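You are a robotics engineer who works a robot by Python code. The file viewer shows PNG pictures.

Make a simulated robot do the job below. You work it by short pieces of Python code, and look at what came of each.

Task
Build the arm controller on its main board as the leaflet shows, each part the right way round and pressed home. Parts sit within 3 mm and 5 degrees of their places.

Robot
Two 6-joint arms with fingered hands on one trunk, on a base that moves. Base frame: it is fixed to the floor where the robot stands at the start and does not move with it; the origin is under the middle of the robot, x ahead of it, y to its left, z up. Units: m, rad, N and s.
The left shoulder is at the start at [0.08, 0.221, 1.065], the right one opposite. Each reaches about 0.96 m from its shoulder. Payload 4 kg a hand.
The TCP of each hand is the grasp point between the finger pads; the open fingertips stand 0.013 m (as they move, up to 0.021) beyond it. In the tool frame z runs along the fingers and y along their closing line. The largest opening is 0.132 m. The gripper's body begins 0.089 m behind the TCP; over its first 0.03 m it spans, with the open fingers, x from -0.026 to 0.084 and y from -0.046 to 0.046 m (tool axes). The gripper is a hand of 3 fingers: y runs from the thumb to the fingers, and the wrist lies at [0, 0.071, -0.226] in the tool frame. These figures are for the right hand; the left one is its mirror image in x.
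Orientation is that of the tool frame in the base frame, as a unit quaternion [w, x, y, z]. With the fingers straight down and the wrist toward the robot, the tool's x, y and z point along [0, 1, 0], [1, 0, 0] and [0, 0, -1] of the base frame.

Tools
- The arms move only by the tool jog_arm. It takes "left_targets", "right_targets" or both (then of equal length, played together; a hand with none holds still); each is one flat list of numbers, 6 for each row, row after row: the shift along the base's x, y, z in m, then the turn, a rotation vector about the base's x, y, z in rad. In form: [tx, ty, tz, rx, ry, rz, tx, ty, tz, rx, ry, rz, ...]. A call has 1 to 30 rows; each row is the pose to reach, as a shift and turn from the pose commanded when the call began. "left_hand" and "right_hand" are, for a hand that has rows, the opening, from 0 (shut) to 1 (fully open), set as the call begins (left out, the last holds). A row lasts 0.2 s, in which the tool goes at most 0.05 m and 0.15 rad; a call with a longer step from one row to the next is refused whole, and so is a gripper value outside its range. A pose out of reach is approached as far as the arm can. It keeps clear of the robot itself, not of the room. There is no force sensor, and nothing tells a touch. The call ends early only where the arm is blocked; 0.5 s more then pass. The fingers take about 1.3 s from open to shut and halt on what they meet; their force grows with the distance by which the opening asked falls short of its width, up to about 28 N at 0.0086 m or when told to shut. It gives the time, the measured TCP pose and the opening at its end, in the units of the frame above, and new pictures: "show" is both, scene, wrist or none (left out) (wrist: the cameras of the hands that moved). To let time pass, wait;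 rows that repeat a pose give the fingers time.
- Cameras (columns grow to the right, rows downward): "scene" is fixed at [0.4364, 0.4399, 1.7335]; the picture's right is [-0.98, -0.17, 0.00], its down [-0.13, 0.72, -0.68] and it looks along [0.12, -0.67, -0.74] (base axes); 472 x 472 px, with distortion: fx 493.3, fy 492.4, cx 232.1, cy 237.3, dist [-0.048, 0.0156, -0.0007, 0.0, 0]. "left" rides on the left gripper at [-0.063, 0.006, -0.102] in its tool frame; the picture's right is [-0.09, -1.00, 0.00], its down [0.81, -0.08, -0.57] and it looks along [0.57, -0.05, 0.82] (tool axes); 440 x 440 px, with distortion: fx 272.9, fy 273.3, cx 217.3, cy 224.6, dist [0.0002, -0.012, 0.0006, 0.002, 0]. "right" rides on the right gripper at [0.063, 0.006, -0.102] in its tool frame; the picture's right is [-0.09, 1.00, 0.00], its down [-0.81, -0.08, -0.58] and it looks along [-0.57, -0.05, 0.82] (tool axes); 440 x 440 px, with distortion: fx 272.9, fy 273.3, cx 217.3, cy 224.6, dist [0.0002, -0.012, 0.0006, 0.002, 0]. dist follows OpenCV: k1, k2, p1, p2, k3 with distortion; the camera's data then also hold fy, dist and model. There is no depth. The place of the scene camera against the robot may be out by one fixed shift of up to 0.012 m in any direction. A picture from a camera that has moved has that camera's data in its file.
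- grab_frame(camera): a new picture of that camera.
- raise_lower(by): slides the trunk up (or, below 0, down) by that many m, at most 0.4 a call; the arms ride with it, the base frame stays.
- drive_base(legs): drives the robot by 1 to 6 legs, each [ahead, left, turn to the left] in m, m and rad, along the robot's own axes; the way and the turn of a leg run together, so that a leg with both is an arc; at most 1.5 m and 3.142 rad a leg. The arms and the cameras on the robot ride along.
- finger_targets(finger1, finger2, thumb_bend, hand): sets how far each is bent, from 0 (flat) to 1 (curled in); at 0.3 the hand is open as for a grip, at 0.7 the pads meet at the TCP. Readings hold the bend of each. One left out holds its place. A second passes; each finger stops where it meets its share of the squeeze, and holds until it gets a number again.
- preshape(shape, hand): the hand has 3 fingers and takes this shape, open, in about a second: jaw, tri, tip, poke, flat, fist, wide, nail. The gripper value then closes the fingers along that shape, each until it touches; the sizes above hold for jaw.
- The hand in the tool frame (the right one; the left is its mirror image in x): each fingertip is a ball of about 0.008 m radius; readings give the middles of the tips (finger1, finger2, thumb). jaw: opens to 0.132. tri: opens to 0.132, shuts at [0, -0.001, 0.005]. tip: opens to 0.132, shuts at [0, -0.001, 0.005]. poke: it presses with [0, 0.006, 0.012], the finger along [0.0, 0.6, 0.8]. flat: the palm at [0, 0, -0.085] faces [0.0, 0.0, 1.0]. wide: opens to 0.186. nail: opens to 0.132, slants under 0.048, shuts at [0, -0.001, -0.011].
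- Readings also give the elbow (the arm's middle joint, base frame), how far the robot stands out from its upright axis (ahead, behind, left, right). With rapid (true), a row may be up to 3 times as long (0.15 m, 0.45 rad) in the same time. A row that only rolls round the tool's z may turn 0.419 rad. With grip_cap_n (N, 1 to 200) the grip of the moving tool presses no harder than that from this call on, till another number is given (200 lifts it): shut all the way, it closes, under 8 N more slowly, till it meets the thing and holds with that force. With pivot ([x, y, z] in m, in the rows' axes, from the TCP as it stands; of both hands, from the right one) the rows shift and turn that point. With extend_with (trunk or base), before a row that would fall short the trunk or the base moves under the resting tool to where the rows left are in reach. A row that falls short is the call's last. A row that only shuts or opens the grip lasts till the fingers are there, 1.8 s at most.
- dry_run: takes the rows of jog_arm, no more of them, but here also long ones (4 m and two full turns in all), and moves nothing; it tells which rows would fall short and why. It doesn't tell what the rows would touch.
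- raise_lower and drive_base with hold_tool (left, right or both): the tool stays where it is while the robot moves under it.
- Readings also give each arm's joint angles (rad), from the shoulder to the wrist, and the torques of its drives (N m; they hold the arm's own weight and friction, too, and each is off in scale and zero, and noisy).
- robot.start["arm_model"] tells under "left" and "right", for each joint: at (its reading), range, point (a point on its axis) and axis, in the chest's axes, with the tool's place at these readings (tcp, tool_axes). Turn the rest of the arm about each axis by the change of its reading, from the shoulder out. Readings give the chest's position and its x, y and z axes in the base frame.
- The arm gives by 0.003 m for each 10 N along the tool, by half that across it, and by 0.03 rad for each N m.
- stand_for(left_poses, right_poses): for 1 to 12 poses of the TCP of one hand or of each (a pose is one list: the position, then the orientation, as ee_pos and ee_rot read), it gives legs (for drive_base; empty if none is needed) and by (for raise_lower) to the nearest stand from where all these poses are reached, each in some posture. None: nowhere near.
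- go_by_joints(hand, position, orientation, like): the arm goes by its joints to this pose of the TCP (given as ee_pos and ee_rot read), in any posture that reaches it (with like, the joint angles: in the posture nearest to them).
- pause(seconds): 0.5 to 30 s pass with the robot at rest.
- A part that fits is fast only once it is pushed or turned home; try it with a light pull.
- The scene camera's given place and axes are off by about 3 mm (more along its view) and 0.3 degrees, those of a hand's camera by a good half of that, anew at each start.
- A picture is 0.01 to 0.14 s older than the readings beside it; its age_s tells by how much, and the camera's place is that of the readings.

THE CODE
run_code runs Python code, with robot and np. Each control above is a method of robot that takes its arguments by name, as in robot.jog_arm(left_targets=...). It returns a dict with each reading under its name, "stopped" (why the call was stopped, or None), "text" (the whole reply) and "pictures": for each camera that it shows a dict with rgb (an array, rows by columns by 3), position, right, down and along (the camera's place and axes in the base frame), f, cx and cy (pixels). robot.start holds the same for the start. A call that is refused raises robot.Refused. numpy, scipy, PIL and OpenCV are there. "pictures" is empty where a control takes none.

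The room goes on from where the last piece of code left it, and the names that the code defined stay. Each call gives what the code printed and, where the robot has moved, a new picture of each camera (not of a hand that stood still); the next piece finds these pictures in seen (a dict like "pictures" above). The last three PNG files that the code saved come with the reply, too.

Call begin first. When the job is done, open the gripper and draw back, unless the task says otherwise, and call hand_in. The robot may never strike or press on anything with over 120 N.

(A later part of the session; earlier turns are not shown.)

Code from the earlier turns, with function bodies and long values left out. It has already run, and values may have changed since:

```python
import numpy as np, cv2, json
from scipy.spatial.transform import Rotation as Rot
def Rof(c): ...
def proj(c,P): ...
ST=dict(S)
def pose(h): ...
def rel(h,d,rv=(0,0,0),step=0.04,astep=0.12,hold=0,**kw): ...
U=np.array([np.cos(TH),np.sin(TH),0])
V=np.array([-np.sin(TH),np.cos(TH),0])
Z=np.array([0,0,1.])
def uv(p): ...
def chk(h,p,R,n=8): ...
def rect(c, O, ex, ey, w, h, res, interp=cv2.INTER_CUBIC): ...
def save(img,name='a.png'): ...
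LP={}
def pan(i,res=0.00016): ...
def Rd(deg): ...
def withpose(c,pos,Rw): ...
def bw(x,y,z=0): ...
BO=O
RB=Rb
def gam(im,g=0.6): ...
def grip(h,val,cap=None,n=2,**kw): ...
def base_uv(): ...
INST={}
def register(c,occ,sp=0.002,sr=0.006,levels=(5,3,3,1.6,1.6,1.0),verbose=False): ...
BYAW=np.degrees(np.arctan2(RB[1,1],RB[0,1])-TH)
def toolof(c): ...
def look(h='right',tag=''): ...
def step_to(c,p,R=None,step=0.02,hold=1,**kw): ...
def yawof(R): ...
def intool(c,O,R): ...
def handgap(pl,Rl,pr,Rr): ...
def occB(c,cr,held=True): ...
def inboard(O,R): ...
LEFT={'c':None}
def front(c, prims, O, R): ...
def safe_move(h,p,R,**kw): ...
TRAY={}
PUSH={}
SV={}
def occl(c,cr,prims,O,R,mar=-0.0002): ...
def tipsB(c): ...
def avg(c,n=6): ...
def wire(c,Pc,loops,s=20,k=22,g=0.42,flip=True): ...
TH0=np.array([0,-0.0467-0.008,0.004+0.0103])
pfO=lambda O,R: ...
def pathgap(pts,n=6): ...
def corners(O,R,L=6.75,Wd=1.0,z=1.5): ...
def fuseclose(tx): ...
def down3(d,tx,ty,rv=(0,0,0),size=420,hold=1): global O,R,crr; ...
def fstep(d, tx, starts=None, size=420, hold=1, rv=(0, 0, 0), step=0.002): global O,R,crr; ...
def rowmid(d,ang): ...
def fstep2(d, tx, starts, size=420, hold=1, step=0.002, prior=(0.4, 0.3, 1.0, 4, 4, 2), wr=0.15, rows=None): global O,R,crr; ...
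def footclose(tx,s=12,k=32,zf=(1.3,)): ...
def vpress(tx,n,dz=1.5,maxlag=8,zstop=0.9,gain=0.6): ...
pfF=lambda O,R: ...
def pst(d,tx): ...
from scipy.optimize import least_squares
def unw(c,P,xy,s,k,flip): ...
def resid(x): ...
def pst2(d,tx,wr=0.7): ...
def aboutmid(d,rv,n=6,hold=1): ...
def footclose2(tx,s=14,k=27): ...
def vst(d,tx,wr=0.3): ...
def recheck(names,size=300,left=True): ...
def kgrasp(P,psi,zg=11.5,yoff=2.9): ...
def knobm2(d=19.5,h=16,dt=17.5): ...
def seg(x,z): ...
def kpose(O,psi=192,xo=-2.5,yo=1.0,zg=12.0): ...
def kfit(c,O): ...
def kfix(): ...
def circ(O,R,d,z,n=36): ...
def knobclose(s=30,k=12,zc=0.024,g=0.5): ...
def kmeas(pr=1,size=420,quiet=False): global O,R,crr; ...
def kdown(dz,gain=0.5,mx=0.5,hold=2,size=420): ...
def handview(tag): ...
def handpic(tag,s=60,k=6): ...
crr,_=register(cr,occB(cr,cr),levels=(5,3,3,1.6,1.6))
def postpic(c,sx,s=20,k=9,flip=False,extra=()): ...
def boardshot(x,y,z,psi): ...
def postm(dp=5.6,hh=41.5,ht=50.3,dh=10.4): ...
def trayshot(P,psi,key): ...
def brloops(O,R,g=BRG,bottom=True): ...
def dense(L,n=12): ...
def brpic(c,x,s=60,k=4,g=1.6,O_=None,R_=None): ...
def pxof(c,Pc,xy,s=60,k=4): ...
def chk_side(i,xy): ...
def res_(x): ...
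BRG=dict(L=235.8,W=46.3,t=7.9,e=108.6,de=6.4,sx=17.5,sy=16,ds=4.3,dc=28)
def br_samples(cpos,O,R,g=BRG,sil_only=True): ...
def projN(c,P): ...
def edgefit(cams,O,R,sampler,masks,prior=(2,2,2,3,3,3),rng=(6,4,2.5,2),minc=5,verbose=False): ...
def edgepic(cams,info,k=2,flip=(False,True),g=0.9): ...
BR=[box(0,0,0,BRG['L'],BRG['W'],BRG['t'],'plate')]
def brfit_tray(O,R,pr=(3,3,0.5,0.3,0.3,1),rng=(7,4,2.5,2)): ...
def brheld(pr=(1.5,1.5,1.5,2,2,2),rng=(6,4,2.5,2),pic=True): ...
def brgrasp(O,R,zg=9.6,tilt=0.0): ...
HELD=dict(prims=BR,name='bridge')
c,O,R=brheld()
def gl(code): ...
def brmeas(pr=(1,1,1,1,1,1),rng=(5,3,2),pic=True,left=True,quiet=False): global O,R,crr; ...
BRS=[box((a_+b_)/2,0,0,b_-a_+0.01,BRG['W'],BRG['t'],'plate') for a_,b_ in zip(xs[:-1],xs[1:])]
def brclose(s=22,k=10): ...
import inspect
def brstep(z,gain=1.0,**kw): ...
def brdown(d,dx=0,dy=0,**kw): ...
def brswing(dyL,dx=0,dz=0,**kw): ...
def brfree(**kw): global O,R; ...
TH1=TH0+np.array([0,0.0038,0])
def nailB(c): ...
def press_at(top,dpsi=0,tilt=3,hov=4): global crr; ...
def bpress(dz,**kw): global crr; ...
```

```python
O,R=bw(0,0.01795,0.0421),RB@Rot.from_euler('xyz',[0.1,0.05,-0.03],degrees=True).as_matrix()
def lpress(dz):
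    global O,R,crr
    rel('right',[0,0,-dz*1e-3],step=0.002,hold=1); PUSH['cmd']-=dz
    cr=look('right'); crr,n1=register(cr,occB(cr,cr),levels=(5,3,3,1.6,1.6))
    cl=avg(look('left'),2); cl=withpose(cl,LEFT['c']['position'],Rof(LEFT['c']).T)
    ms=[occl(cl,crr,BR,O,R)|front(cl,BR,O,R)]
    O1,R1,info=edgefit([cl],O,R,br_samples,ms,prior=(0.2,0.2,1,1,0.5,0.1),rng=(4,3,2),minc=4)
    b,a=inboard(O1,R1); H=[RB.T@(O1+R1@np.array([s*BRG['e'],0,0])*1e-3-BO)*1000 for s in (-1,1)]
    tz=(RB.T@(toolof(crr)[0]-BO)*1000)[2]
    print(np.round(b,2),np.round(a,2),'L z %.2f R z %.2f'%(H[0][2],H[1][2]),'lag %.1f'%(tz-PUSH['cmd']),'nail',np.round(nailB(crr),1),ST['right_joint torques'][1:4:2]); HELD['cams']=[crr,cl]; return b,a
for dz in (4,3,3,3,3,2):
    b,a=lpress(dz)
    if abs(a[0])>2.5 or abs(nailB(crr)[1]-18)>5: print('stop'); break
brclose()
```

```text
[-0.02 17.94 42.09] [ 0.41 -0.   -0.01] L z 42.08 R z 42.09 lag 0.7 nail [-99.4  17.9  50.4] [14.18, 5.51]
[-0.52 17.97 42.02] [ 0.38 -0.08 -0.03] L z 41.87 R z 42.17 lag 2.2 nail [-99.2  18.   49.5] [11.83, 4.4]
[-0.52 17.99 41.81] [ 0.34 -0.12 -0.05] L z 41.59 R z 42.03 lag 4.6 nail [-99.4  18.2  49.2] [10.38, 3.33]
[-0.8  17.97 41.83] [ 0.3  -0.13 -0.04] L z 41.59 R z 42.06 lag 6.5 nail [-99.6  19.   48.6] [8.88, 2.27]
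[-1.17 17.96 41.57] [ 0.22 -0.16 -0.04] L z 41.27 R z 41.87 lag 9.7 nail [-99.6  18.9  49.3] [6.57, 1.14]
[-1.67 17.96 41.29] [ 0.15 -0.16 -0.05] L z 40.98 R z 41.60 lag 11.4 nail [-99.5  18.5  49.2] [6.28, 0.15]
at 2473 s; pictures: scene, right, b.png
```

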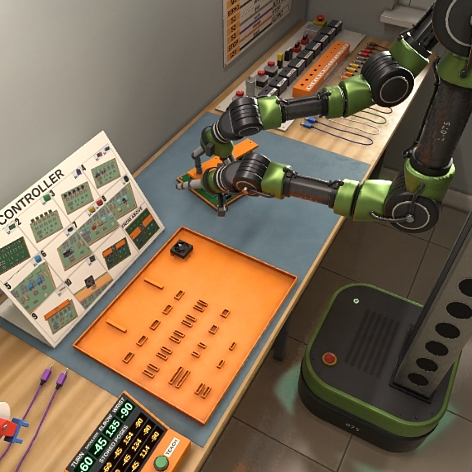

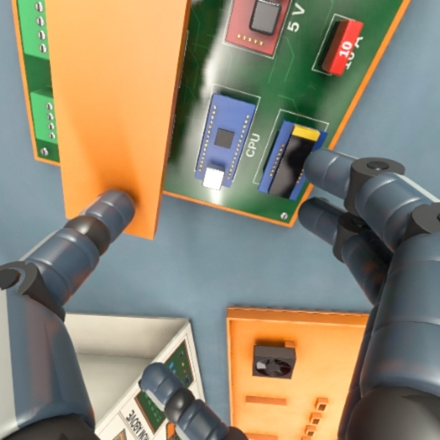

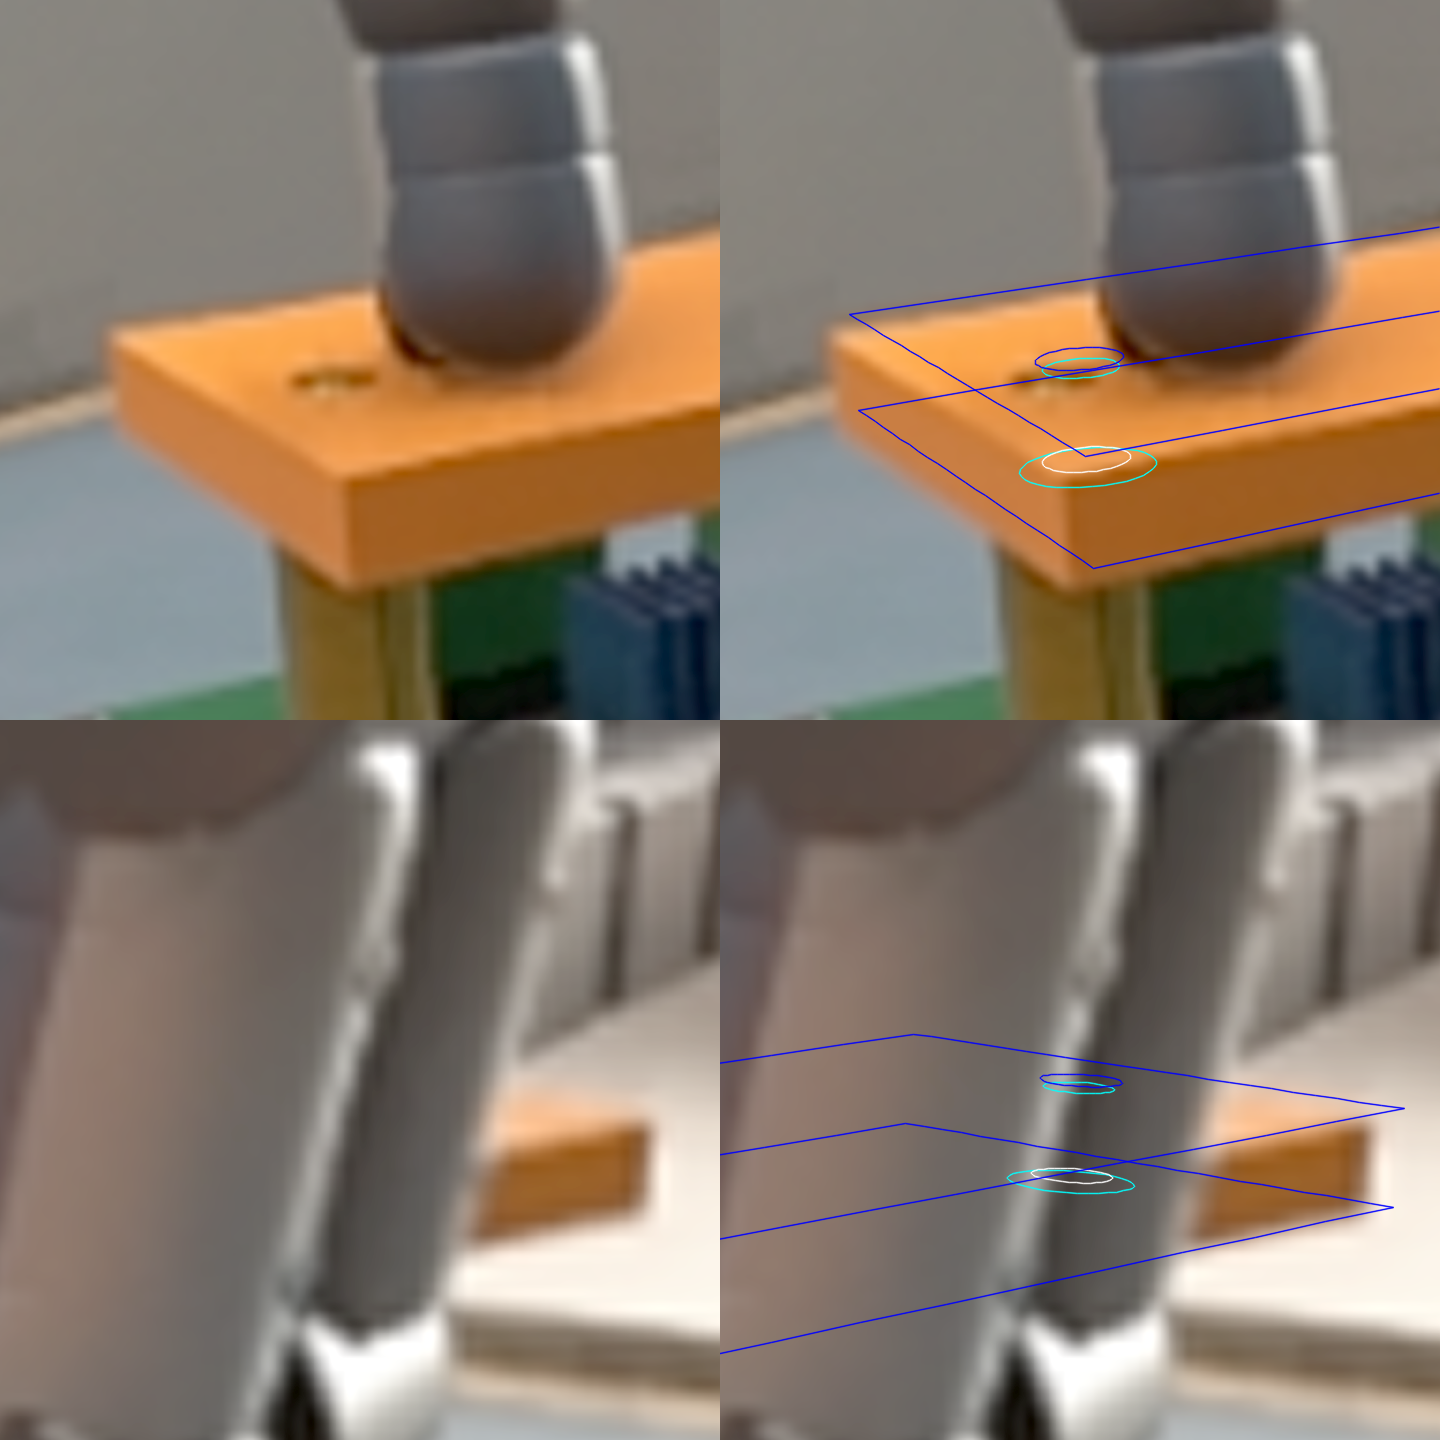

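```python
rel('right',Z*0.018,step=0.003,hold=1); rel('right',Z*0.03,step=0.01)
Rt=Rd(BYAW+180); safe_move('right',bw(0.02,0.0,0.105),Rt)
LEFT['c']=None
b,a=brfree(); b,a=brmeas(); brclose()
```

```text
mid [ 0.03 18.14 42.11] [ 0.29 -0.03 -0.08] holes L [-0.15  0.09 42.06] R [ 0.09  0.03 42.16] lag 57.1 slip [-0.1  0.1  0.3  0.4 -0.2  0. ] rms [0.27 0.21] [217, 190] ncc [0.84 0.83] [12.43, 5.35]
mid [ 0.02 18.14 42.17] [ 0.34 -0.02 -0.08] holes L [-0.17  0.09 42.13] R [ 0.07  0.03 42.21] lag 57.1 slip [-0.  -0.   0.1  0.   0.   0. ] rms [0.28 0.21] [217, 191] ncc [0.84 0.83] [12.43, 5.35]
at 2477 s; pictures: scene, right, a.png, b.png
```

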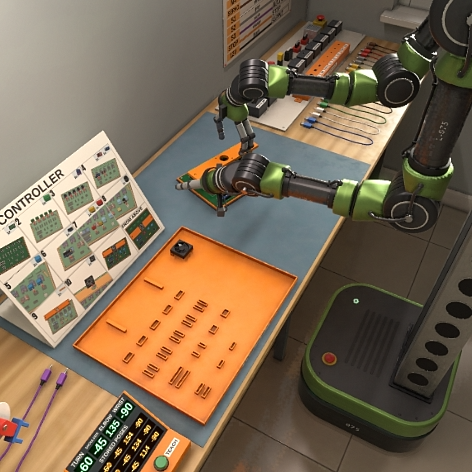

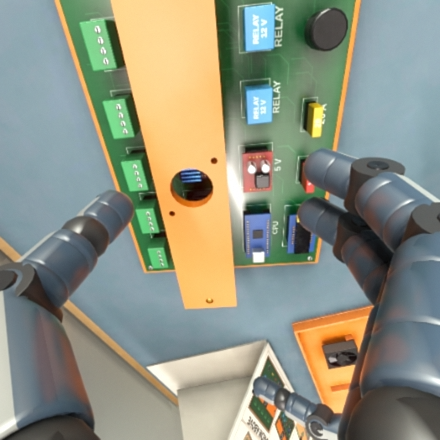

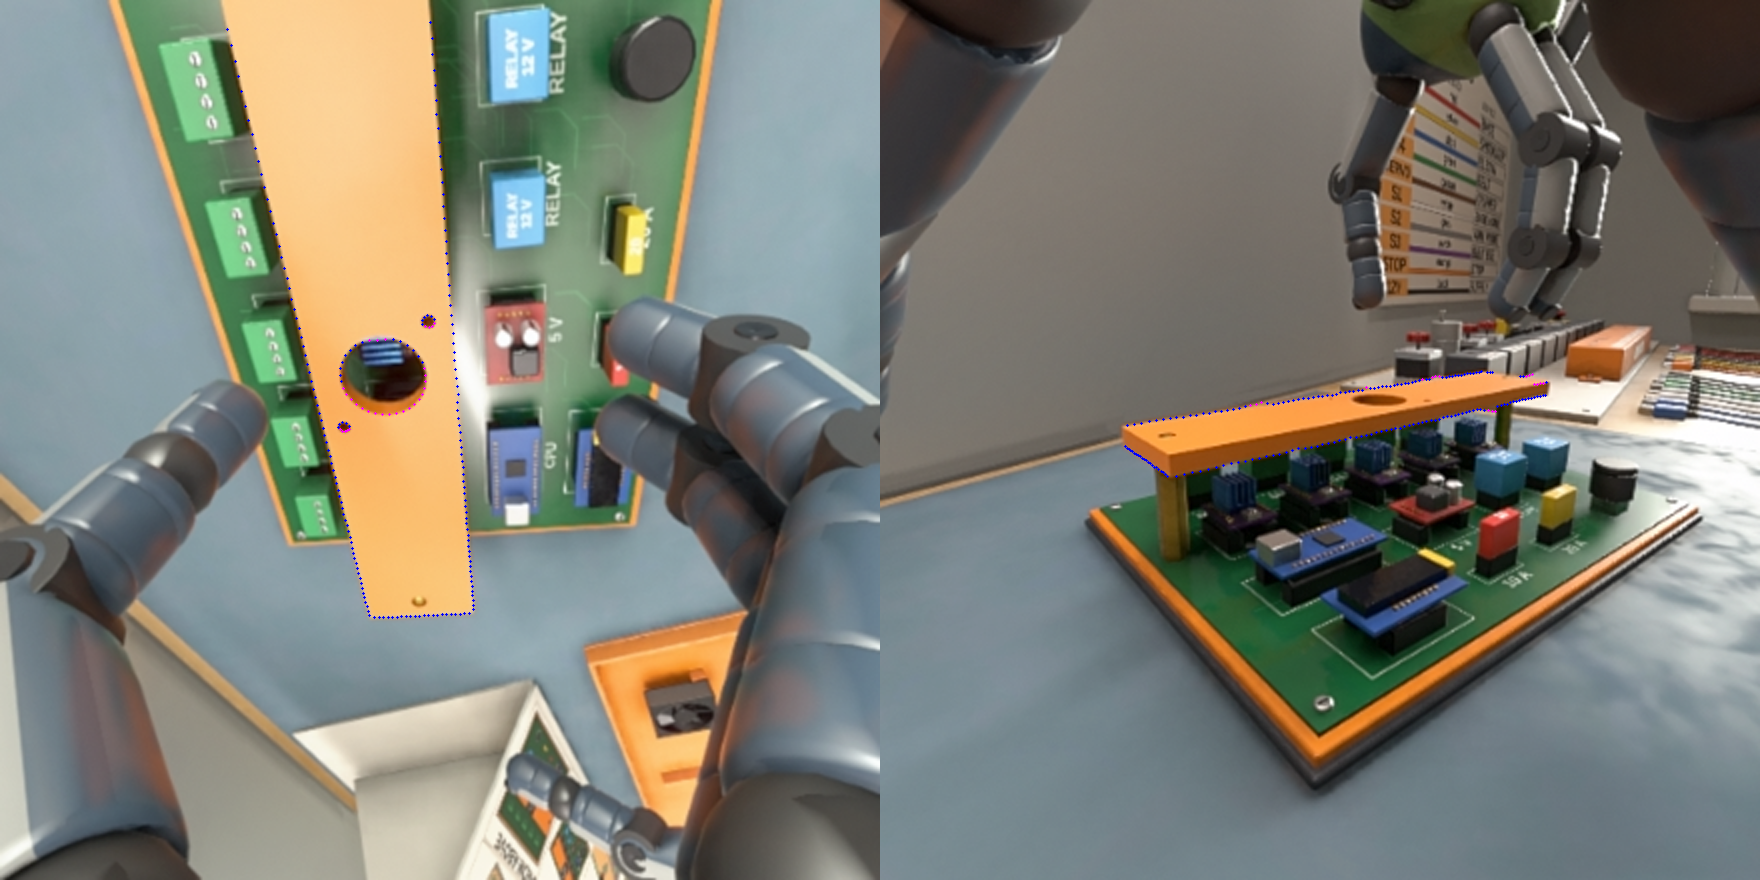

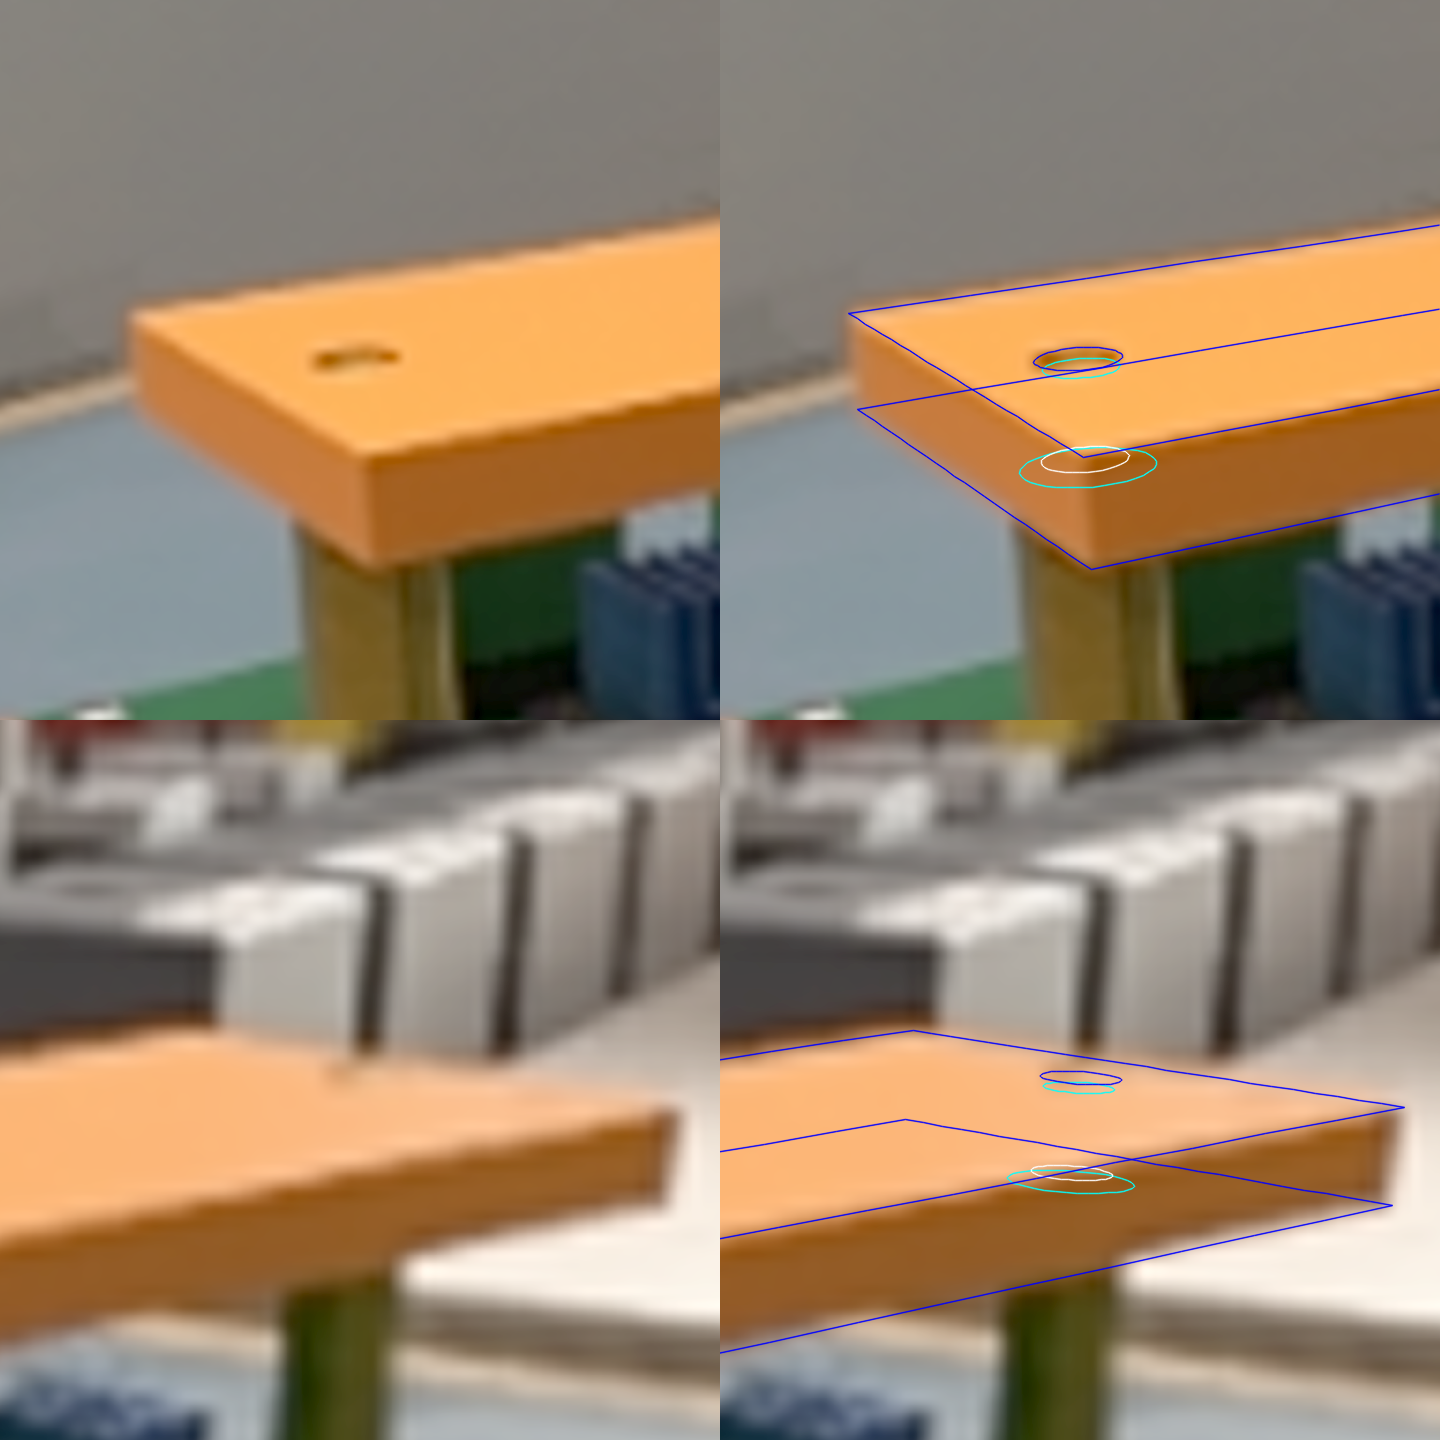

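```python
BRO,BRR=O.copy(),R.copy()
INST['bridge']=(BR,np.array([0.03,18.1,42.1])*1e-3,np.eye(3)); HELD={}
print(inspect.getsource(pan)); print(BR); print(TRAY['fan']); print(type(SV['fan2']),len(SV['fan2']))
ims=[pan(i,0.1) for i in ()]
print([k for k in SV.keys()])
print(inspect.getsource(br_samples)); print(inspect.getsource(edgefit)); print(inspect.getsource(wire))
```

```text
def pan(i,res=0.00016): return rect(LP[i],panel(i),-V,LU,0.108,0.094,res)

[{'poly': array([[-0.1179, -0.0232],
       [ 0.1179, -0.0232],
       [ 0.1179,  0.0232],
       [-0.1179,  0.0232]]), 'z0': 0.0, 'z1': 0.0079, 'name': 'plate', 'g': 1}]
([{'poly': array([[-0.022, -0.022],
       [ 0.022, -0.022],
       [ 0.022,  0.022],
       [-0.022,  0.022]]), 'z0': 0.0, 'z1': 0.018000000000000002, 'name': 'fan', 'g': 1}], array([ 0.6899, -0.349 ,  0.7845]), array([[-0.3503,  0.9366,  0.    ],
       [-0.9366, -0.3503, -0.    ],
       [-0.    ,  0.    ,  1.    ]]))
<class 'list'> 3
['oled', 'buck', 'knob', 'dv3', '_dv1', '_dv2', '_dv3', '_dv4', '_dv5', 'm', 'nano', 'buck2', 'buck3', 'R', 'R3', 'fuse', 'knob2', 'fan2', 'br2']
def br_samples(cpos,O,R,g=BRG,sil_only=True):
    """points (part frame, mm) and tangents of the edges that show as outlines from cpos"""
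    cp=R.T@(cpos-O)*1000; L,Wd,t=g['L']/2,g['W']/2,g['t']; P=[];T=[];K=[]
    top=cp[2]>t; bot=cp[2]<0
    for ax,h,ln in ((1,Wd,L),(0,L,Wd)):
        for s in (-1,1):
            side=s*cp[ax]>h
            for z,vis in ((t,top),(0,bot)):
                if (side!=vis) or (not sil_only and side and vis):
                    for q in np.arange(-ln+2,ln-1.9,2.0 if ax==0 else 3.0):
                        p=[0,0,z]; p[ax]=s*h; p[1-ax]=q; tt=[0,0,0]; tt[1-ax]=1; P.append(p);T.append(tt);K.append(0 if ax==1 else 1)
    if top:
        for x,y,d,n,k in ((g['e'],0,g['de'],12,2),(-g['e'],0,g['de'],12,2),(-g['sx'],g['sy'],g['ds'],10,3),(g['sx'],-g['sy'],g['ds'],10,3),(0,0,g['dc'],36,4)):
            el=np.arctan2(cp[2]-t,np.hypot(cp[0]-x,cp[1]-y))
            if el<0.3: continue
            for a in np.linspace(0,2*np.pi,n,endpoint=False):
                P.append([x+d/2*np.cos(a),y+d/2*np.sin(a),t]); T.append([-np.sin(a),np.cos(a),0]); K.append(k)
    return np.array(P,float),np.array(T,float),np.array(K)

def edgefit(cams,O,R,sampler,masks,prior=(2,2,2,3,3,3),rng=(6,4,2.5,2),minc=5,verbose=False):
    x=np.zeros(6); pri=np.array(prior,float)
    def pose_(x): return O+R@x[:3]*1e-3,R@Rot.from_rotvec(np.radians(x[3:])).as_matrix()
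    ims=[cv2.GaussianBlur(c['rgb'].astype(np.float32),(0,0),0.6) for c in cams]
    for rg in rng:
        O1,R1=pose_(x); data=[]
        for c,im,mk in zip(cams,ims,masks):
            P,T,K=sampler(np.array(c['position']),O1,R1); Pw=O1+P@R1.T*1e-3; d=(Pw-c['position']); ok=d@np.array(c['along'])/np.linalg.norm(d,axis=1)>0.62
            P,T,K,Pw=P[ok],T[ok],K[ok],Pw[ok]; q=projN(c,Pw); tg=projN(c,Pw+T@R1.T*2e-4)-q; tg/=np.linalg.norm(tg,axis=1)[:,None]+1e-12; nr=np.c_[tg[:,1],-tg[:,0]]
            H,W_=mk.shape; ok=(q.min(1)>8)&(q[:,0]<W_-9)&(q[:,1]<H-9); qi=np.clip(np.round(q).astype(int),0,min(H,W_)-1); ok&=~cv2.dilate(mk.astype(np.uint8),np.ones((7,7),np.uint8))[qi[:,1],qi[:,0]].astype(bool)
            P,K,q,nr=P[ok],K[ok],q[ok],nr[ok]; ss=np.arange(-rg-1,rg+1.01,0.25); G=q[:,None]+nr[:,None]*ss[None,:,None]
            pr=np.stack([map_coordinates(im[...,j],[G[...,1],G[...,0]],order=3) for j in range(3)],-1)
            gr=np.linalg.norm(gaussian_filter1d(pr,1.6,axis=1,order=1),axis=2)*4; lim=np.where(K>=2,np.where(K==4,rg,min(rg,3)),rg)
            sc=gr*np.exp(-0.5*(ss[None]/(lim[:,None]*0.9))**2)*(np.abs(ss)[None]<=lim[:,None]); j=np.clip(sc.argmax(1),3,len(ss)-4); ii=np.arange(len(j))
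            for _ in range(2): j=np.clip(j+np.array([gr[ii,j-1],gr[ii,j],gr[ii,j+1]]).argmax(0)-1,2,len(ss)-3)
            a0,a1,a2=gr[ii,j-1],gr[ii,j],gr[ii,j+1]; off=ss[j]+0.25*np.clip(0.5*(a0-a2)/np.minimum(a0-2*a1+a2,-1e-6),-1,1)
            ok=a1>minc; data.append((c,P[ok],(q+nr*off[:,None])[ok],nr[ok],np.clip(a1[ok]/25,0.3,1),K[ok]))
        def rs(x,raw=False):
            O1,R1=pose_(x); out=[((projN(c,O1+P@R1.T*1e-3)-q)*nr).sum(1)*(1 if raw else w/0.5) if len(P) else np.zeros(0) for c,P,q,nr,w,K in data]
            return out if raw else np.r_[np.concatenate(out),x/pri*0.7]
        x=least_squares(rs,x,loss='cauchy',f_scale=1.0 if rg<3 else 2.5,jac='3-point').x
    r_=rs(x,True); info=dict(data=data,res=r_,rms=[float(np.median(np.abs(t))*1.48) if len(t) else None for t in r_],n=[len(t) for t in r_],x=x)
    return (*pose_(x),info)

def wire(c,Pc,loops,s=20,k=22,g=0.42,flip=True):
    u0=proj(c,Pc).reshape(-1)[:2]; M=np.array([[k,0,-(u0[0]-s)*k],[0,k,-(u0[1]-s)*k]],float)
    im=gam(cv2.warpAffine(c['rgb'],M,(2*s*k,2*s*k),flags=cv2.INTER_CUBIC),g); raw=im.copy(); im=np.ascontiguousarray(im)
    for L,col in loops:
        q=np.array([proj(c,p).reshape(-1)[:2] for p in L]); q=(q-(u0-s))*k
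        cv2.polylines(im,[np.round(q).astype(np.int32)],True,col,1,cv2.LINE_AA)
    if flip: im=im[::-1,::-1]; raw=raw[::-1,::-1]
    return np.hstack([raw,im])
at 2477 s; pictures: none, as the robot has not moved
```

```python
print(list(LP.keys()) if isinstance(LP,dict) else len(LP))
ims=[]
for i in (10,11,12):
    try: ims.append(pan(i,0.00016))
    except Exception as e: print(i,e)
print([m.shape for m in ims])
save(np.hstack(ims),'a.png')
Pf=TRAY['fan'][1]+Z*0.01
out=[]
for c in SV['fan2']:
    print(np.round(uv(np.array(c['position'])),3),round(c['position'][2],3))
    out.append(wire(c,Pf,[],s=60,k=5,g=0.55)[:,:600])
save(np.hstack(out),'b.png')
```

```text
[3, 2, 1, 5, 6, 7, 4, 8, 12, 11, 10, 9]
[(588, 675, 3), (588, 675, 3), (588, 675, 3)]
[ 0.757 -0.171  0.93 ] 0.93
[ 0.714 -0.15   0.931] 0.931
[ 0.705 -0.124  0.929] 0.929
at 2477 s; pictures: b.png
```

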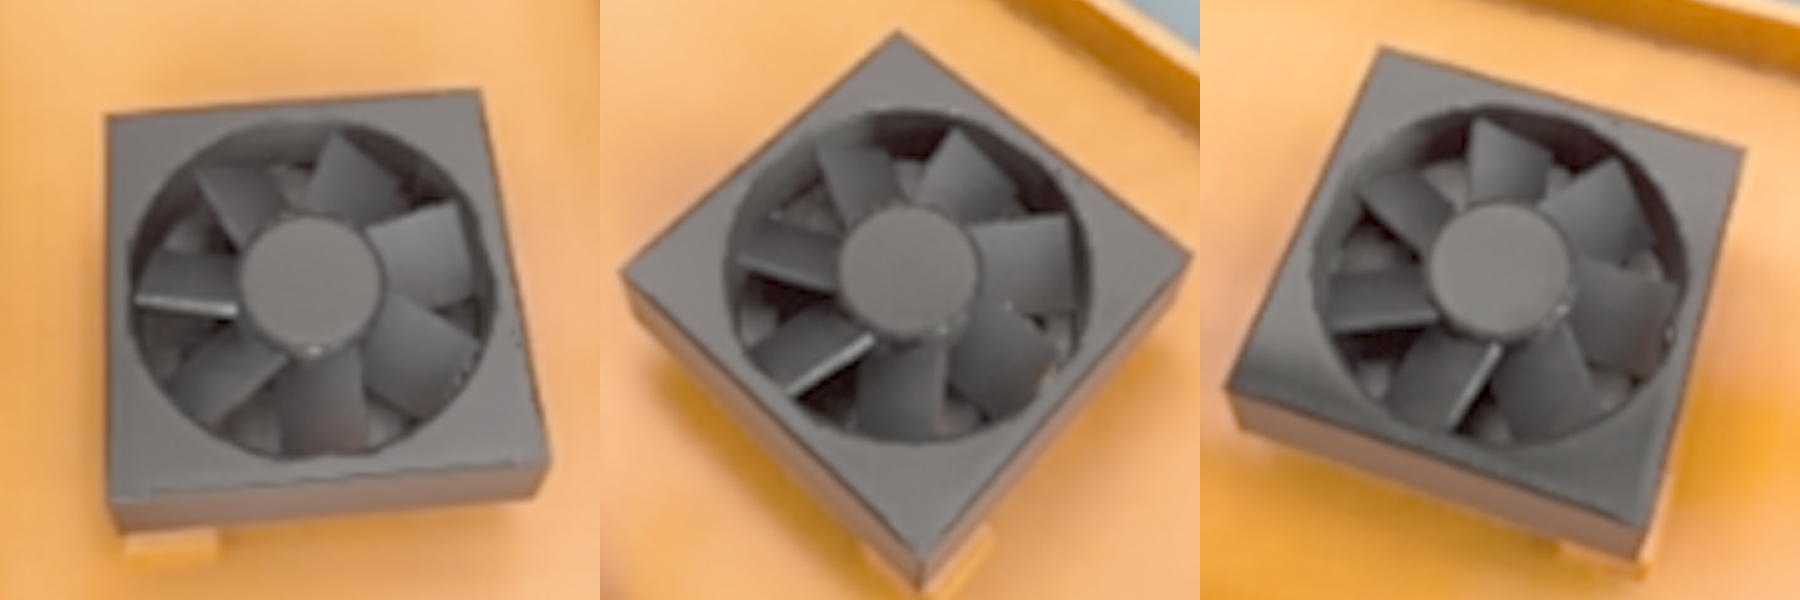

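```python
ims=[pan(i,0.00012) for i in (10,11)]
save(np.hstack(ims),'c.png')
save(pan(12,0.0001),'d.png')
```

```text
at 2477 s; pictures: c.png, d.png
```

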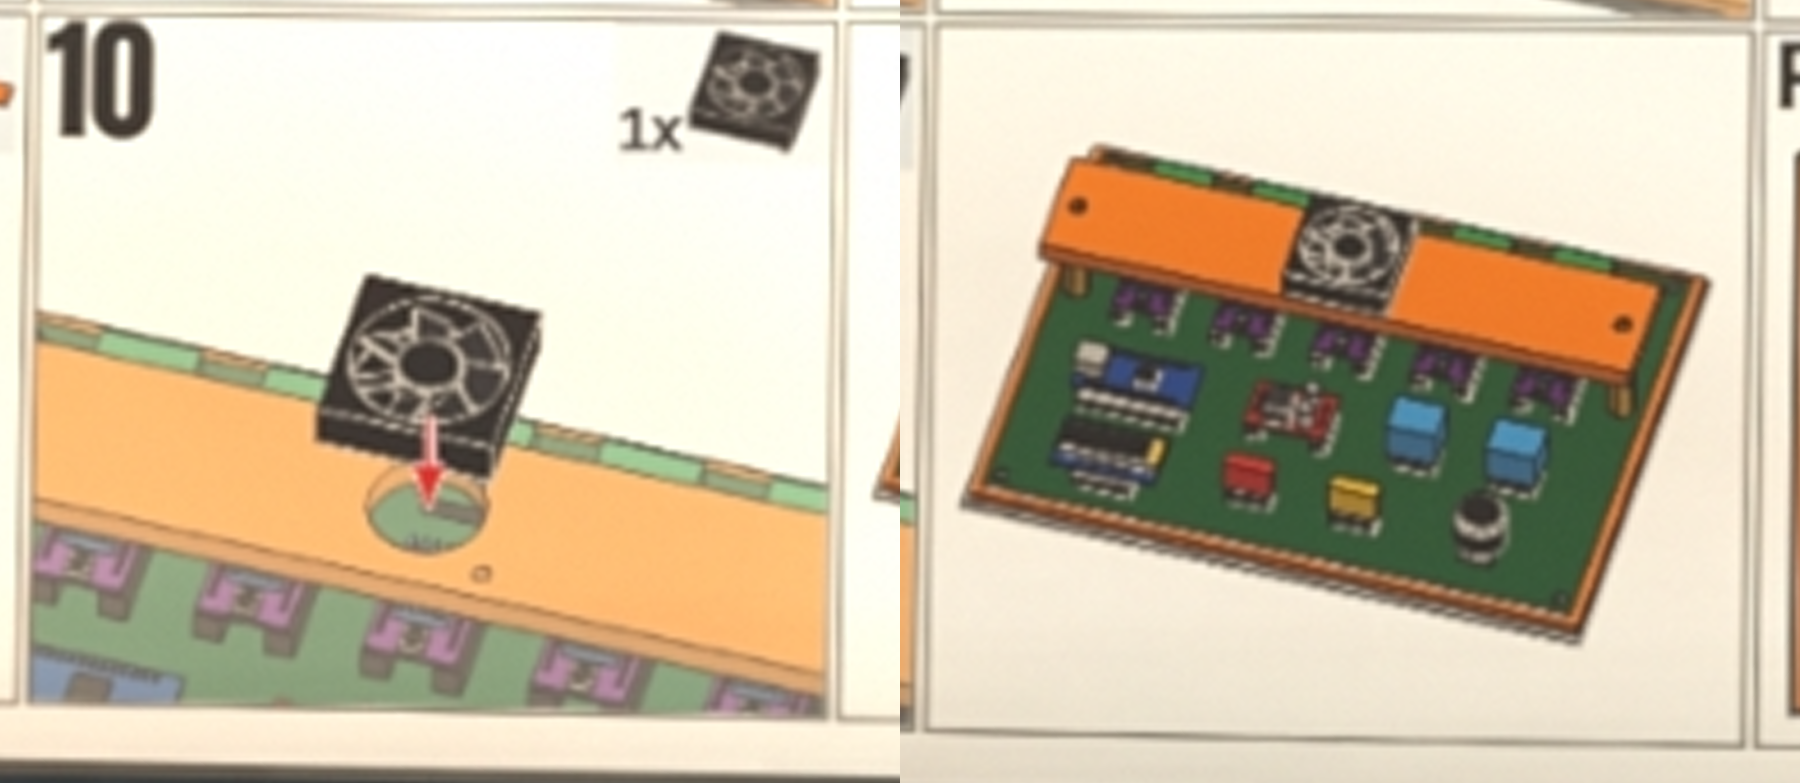

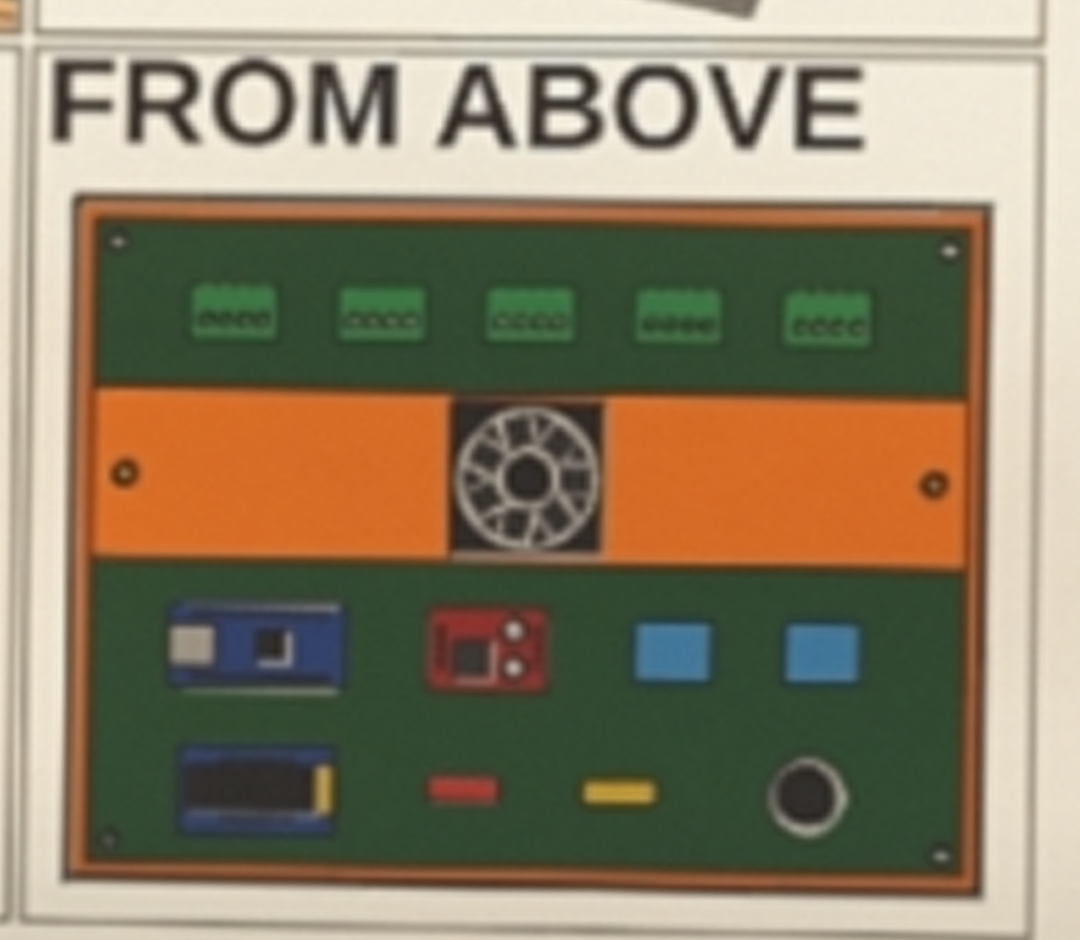

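```python
Pf=TRAY['fan'][1]+Z*0.01
def unflip(c,xy,s=60,k=5):
    u0=proj(c,Pf).reshape(-1)[:2]; return (u0-s)+(np.array([2*s*k-1,2*s*k-1])-np.array(xy,float))/k
obsT=[[(106,115),(480,89),(551,459),(107,502)],[(297,31),(592,256),(318,564),(20,273)],[(182,46),(546,149),(450,528),(25,388)]]
obsB=[[(118,534),(534,495)],[(322,595),(32,313),(572,297)],[(38,423),(438,560)]]
Rt0=TRAY['fan'][2]
def fanpts(x,z): 
    Rf=Rt0@Rot.from_euler('z',x[2],degrees=True).as_matrix(); Oc=TRAY['fan'][1]+np.r_[x[:2],0]*1e-3
    return np.array([Oc+Rf@np.array([sx*x[3]/2,sy*x[4]/2,z])*1e-3 for sx,sy in ((-1,-1),(1,-1),(1,1),(-1,1))])
def rs(x):
    out=[]
    for c,T_,B_ in zip(SV['fan2'],obsT,obsB):
        for obs,z in ((T_,x[5]),(B_,x[6])):
            q=projN(c,fanpts(x,z))
            for o in obs:
                d=q-unflip(c,o); out.append(d[np.linalg.norm(d,axis=1).argmin()])
    return np.concatenate(out)
sol=least_squares(rs,[0,0,0,42,42,18,7]); print(np.round(sol.x,2),np.round(np.sqrt(np.mean(sol.fun**2)),2)); FX=sol.x
Rf=Rt0@Rot.from_euler('z',FX[2],degrees=True).as_matrix(); Of=TRAY['fan'][1]+np.r_[FX[:2],FX[6]]*1e-3
print('heading',yawof(Rf) if False else np.degrees(np.arctan2(Rf[:,0]@U,-Rf[:,0]@V)),uv(Of))
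tt=FX[5]-FX[6]
ims=[gam(rect(c,Of+Z*(tt-1.5)*1e-3,Rf[:,0],Rf[:,1],0.05,0.05,0.0001),0.55) for c in SV['fan2']]
L=pan(12,0.0001); cx,cy=527,477; k=420/152.
M=cv2.getRotationMatrix2D((cx,cy),0.9,k); M[:,2]+=np.array([250-cx,250-cy]); Lf=cv2.warpAffine(L,M,(500,500),flags=cv2.INTER_CUBIC)
save(np.vstack([np.hstack(ims),np.hstack([Lf,Lf[::-1,::-1],Lf*0])]),'b.png')
```

```text
[ 1.39 -0.24 -1.2  42.74 42.58 15.67  5.23] 0.57
heading -3.203174888831756 [ 0.7664 -0.1118  0.7897]
at 2477 s; pictures: b.png
```

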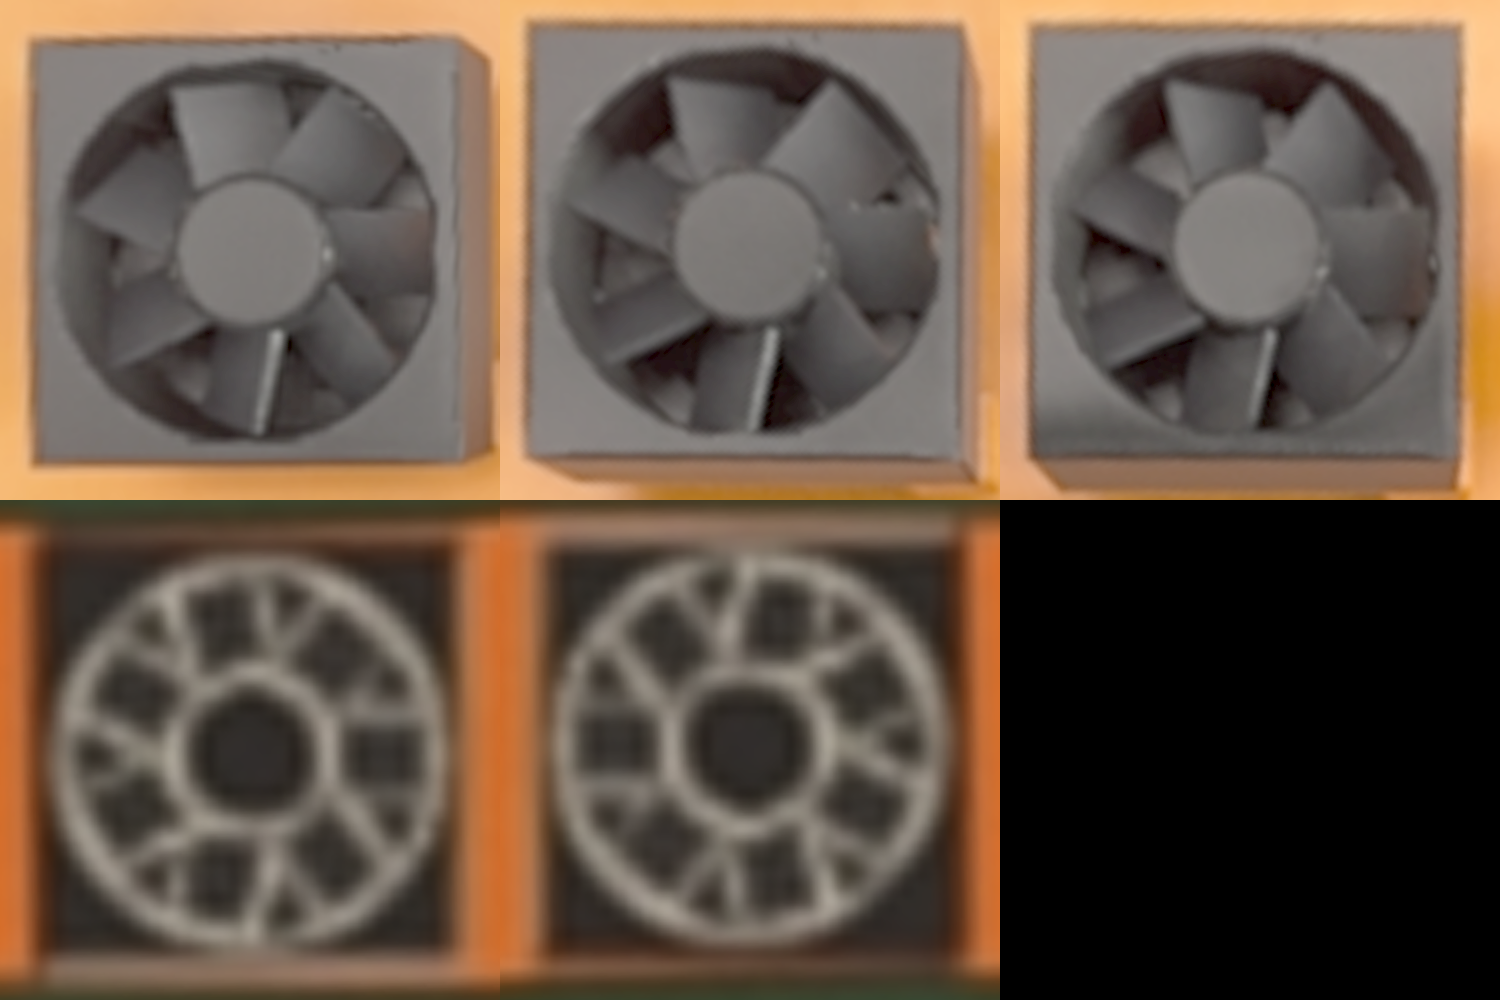

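```python
def holefit(c,Ob,Rb,xy,z=7.9,res=0.00005,w=0.008):
    im=rect(c,Ob+Rb@np.array([*xy,z])*1e-3,Rb[:,0],Rb[:,1],w,w,res); g=im.astype(float)[...,1]
    bg=np.median(np.r_[g[0],g[-1],g[:,0],g[:,-1]]); lo=np.percentile(g,5); m=g<(bg+lo)/2
    yy,xx=np.nonzero(m); n=im.shape[0]
    return np.array(xy)+np.array([xx.mean()-(n-1)/2,-(yy.mean()-(n-1)/2)])*res*1e3,2*np.sqrt(m.sum()/np.pi)*res*1e3,im
out=[];HV=[]
for pos,psi in (((0.0,0.0181,0.075),0),((-0.03,0.0181,0.075),0),((0.0,0.0181,0.075),20)):
    Rt=Rd(BYAW+180+psi); pt=bw(*pos); assert handgap(*pose('left'),pt,Rt)>10
    safe_move('right',pt,Rt,hold=2)
    O,R=BRO.copy(),BRR.copy(); HELD={}; del INST['bridge']
    try: b,a=brfree(pic=False)
    finally: INST['bridge']=(BR,np.array([0.03,18.1,42.1])*1e-3,np.eye(3))
    c=avg(crr,4) if False else crr
    for xy in ((-17.5,16),(17.5,-16)):
        h,d,im=holefit(c,O,R,xy); hb=RB.T@(O+R@np.r_[h,7.9]*1e-3-BO)*1000; print('   hole',np.round(h,2),'d %.2f'%d,'board',np.round(hb,2)); out.append(im); HV.append(np.r_[h,hb])
save(np.hstack(out),'b.png'); HV=np.array(HV); print(HV[0::2].mean(0),HV[1::2].mean(0))
```

```text
Traceback (most recent call last):
  File "code524", line 11, in <module>
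    try: b,a=brfree(pic=False)
             ~~~~~~^^^^^^^^^^^
  File "code515", line 4, in brfree
    r=brmeas(**kw); return r
  File "code501", line 5, in brmeas
    cr=avg(look('right'),2); crr,n1=register(cr,occB(cr,cr),levels=(5,3,3,1.6,1.6)); cams=[crr]; n2=0
                                                ~~~~^^^^^^^
  File "code55", line 7, in occB
    if held and HELD: m|=cv2.dilate(silmask(c,faces(HELD['prims'],*fromtool(cr,HELD['o'],HELD['r']))).astype(np.uint8),np.ones((5,5),np.uint8))>0
                                                    ~~~~^^^^^^^^^
KeyError: 'prims'
at 2478 s; pictures: scene, right
```

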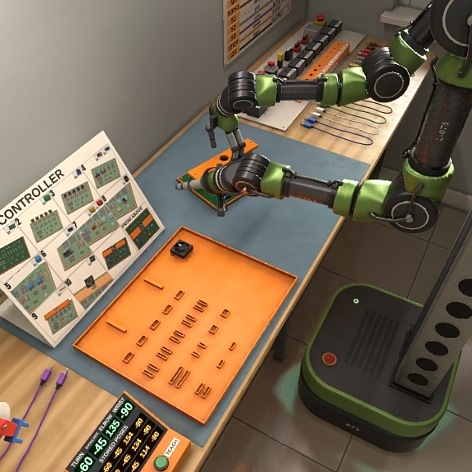

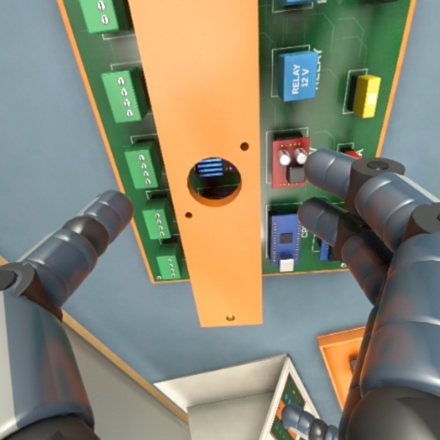

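```python
out=[];HV=[]
for pos,psi in (((0.0,0.0181,0.075),0),((-0.03,0.0181,0.075),0),((0.0,0.0181,0.075),20)):
    Rt=Rd(BYAW+180+psi); pt=bw(*pos); assert handgap(*pose('left'),pt,Rt)>10
    safe_move('right',pt,Rt,hold=2)
    O,R=BRO.copy(),BRR.copy(); o_,r_=intool(look('right'),O,R); HELD={'prims':BRS,'o':o_,'r':r_}; INST.pop('bridge',None)
    try: b,a=brfree(pic=False)
    finally: INST['bridge']=(BRS,np.array([0.03,18.1,42.1])*1e-3,np.eye(3)); HELD={}
    c=crr
    for xy in ((-17.5,16),(17.5,-16)):
        h,d,im=holefit(c,O,R,xy); hb=RB.T@(O+R@np.r_[h,7.9]*1e-3-BO)*1000; print('   hole',np.round(h,2),'d %.2f'%d,'board',np.round(hb,2)); out.append(im); HV.append(np.r_[h,hb])
save(np.hstack(out),'b.png'); HV=np.array(HV); print(HV[0::2].mean(0),HV[1::2].mean(0))
```

```text
mid [ 0.14 17.96 42.15] [ 0.27 -0.   -0.01] holes L [-0.04 -0.22 42.15] R [ 0.2  -0.01 42.16] lag 27.2 slip [ 0.1 -0.2  0.  -0.   0.1  0.1] rms [0.32 0.24] [202, 164] ncc [0.84 0.82] [13.12, 5.97]
   hole [-17.08  15.83] d 3.71 board [-16.94  33.76  50.13]
   hole [ 17.63 -16.01] d 3.86 board [17.77  1.91 49.98]
mid [-0.06 17.8  42.22] [ 0.3  -0.01 -0.06] holes L [-0.24 -0.3  42.19] R [-0.   -0.27 42.25] lag 27.0 slip [-0.1 -0.4  0.1 -0.  -0.   0. ] rms [0.34 0.21] [182, 160] ncc [0.89 0.82] [14.7, 5.85]
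   hole [-17.16  15.95] d 3.70 board [-17.2   33.72  50.2 ]
   hole [ 17.72 -15.96] d 3.88 board [17.65  1.78 50.04]
mid [-0.08 17.83 42.19] [ 0.44  0.02 -0.04] holes L [-0.27 -0.29 42.23] R [-0.03 -0.21 42.16] lag 28.2 slip [-0.1 -0.3  0.   0.1  0.   0. ] rms [0.27 0.18] [202, 172] ncc [0.74 0.83] [13.07, 5.58]
   hole [-17.27  16.  ] d 3.73 board [-17.33  33.78  50.22]
   hole [ 17.44 -16.11] d 3.63 board [17.35  1.64 49.97]
[-17.1698  15.9275 -17.1588  33.7532  50.1819] [ 17.599  -16.0282  17.59     1.7765  49.9953]
at 2481 s; pictures: scene, right, b.png
```

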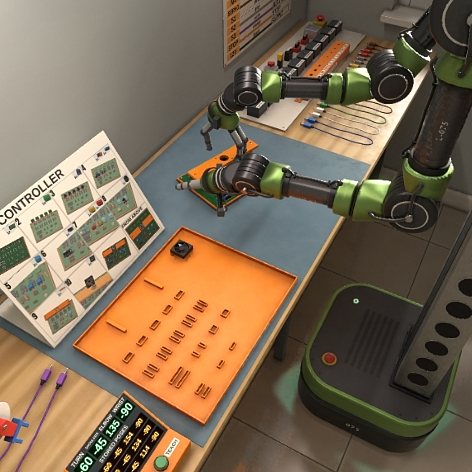

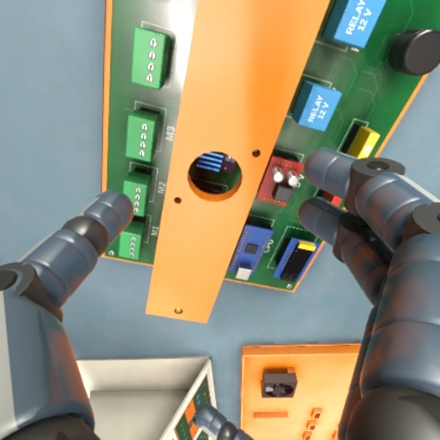

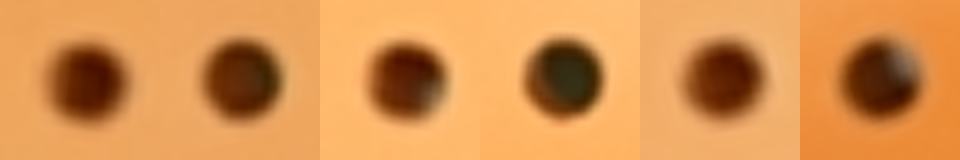

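```python
rel('right',Z*0.06,step=0.02)
print(list(TRAY.keys()), base_uv())
```

```text
['tray', 'fan'] (array([ 0.2109, -0.4546]), -0.32)
at 2482 s; pictures: scene, right
```

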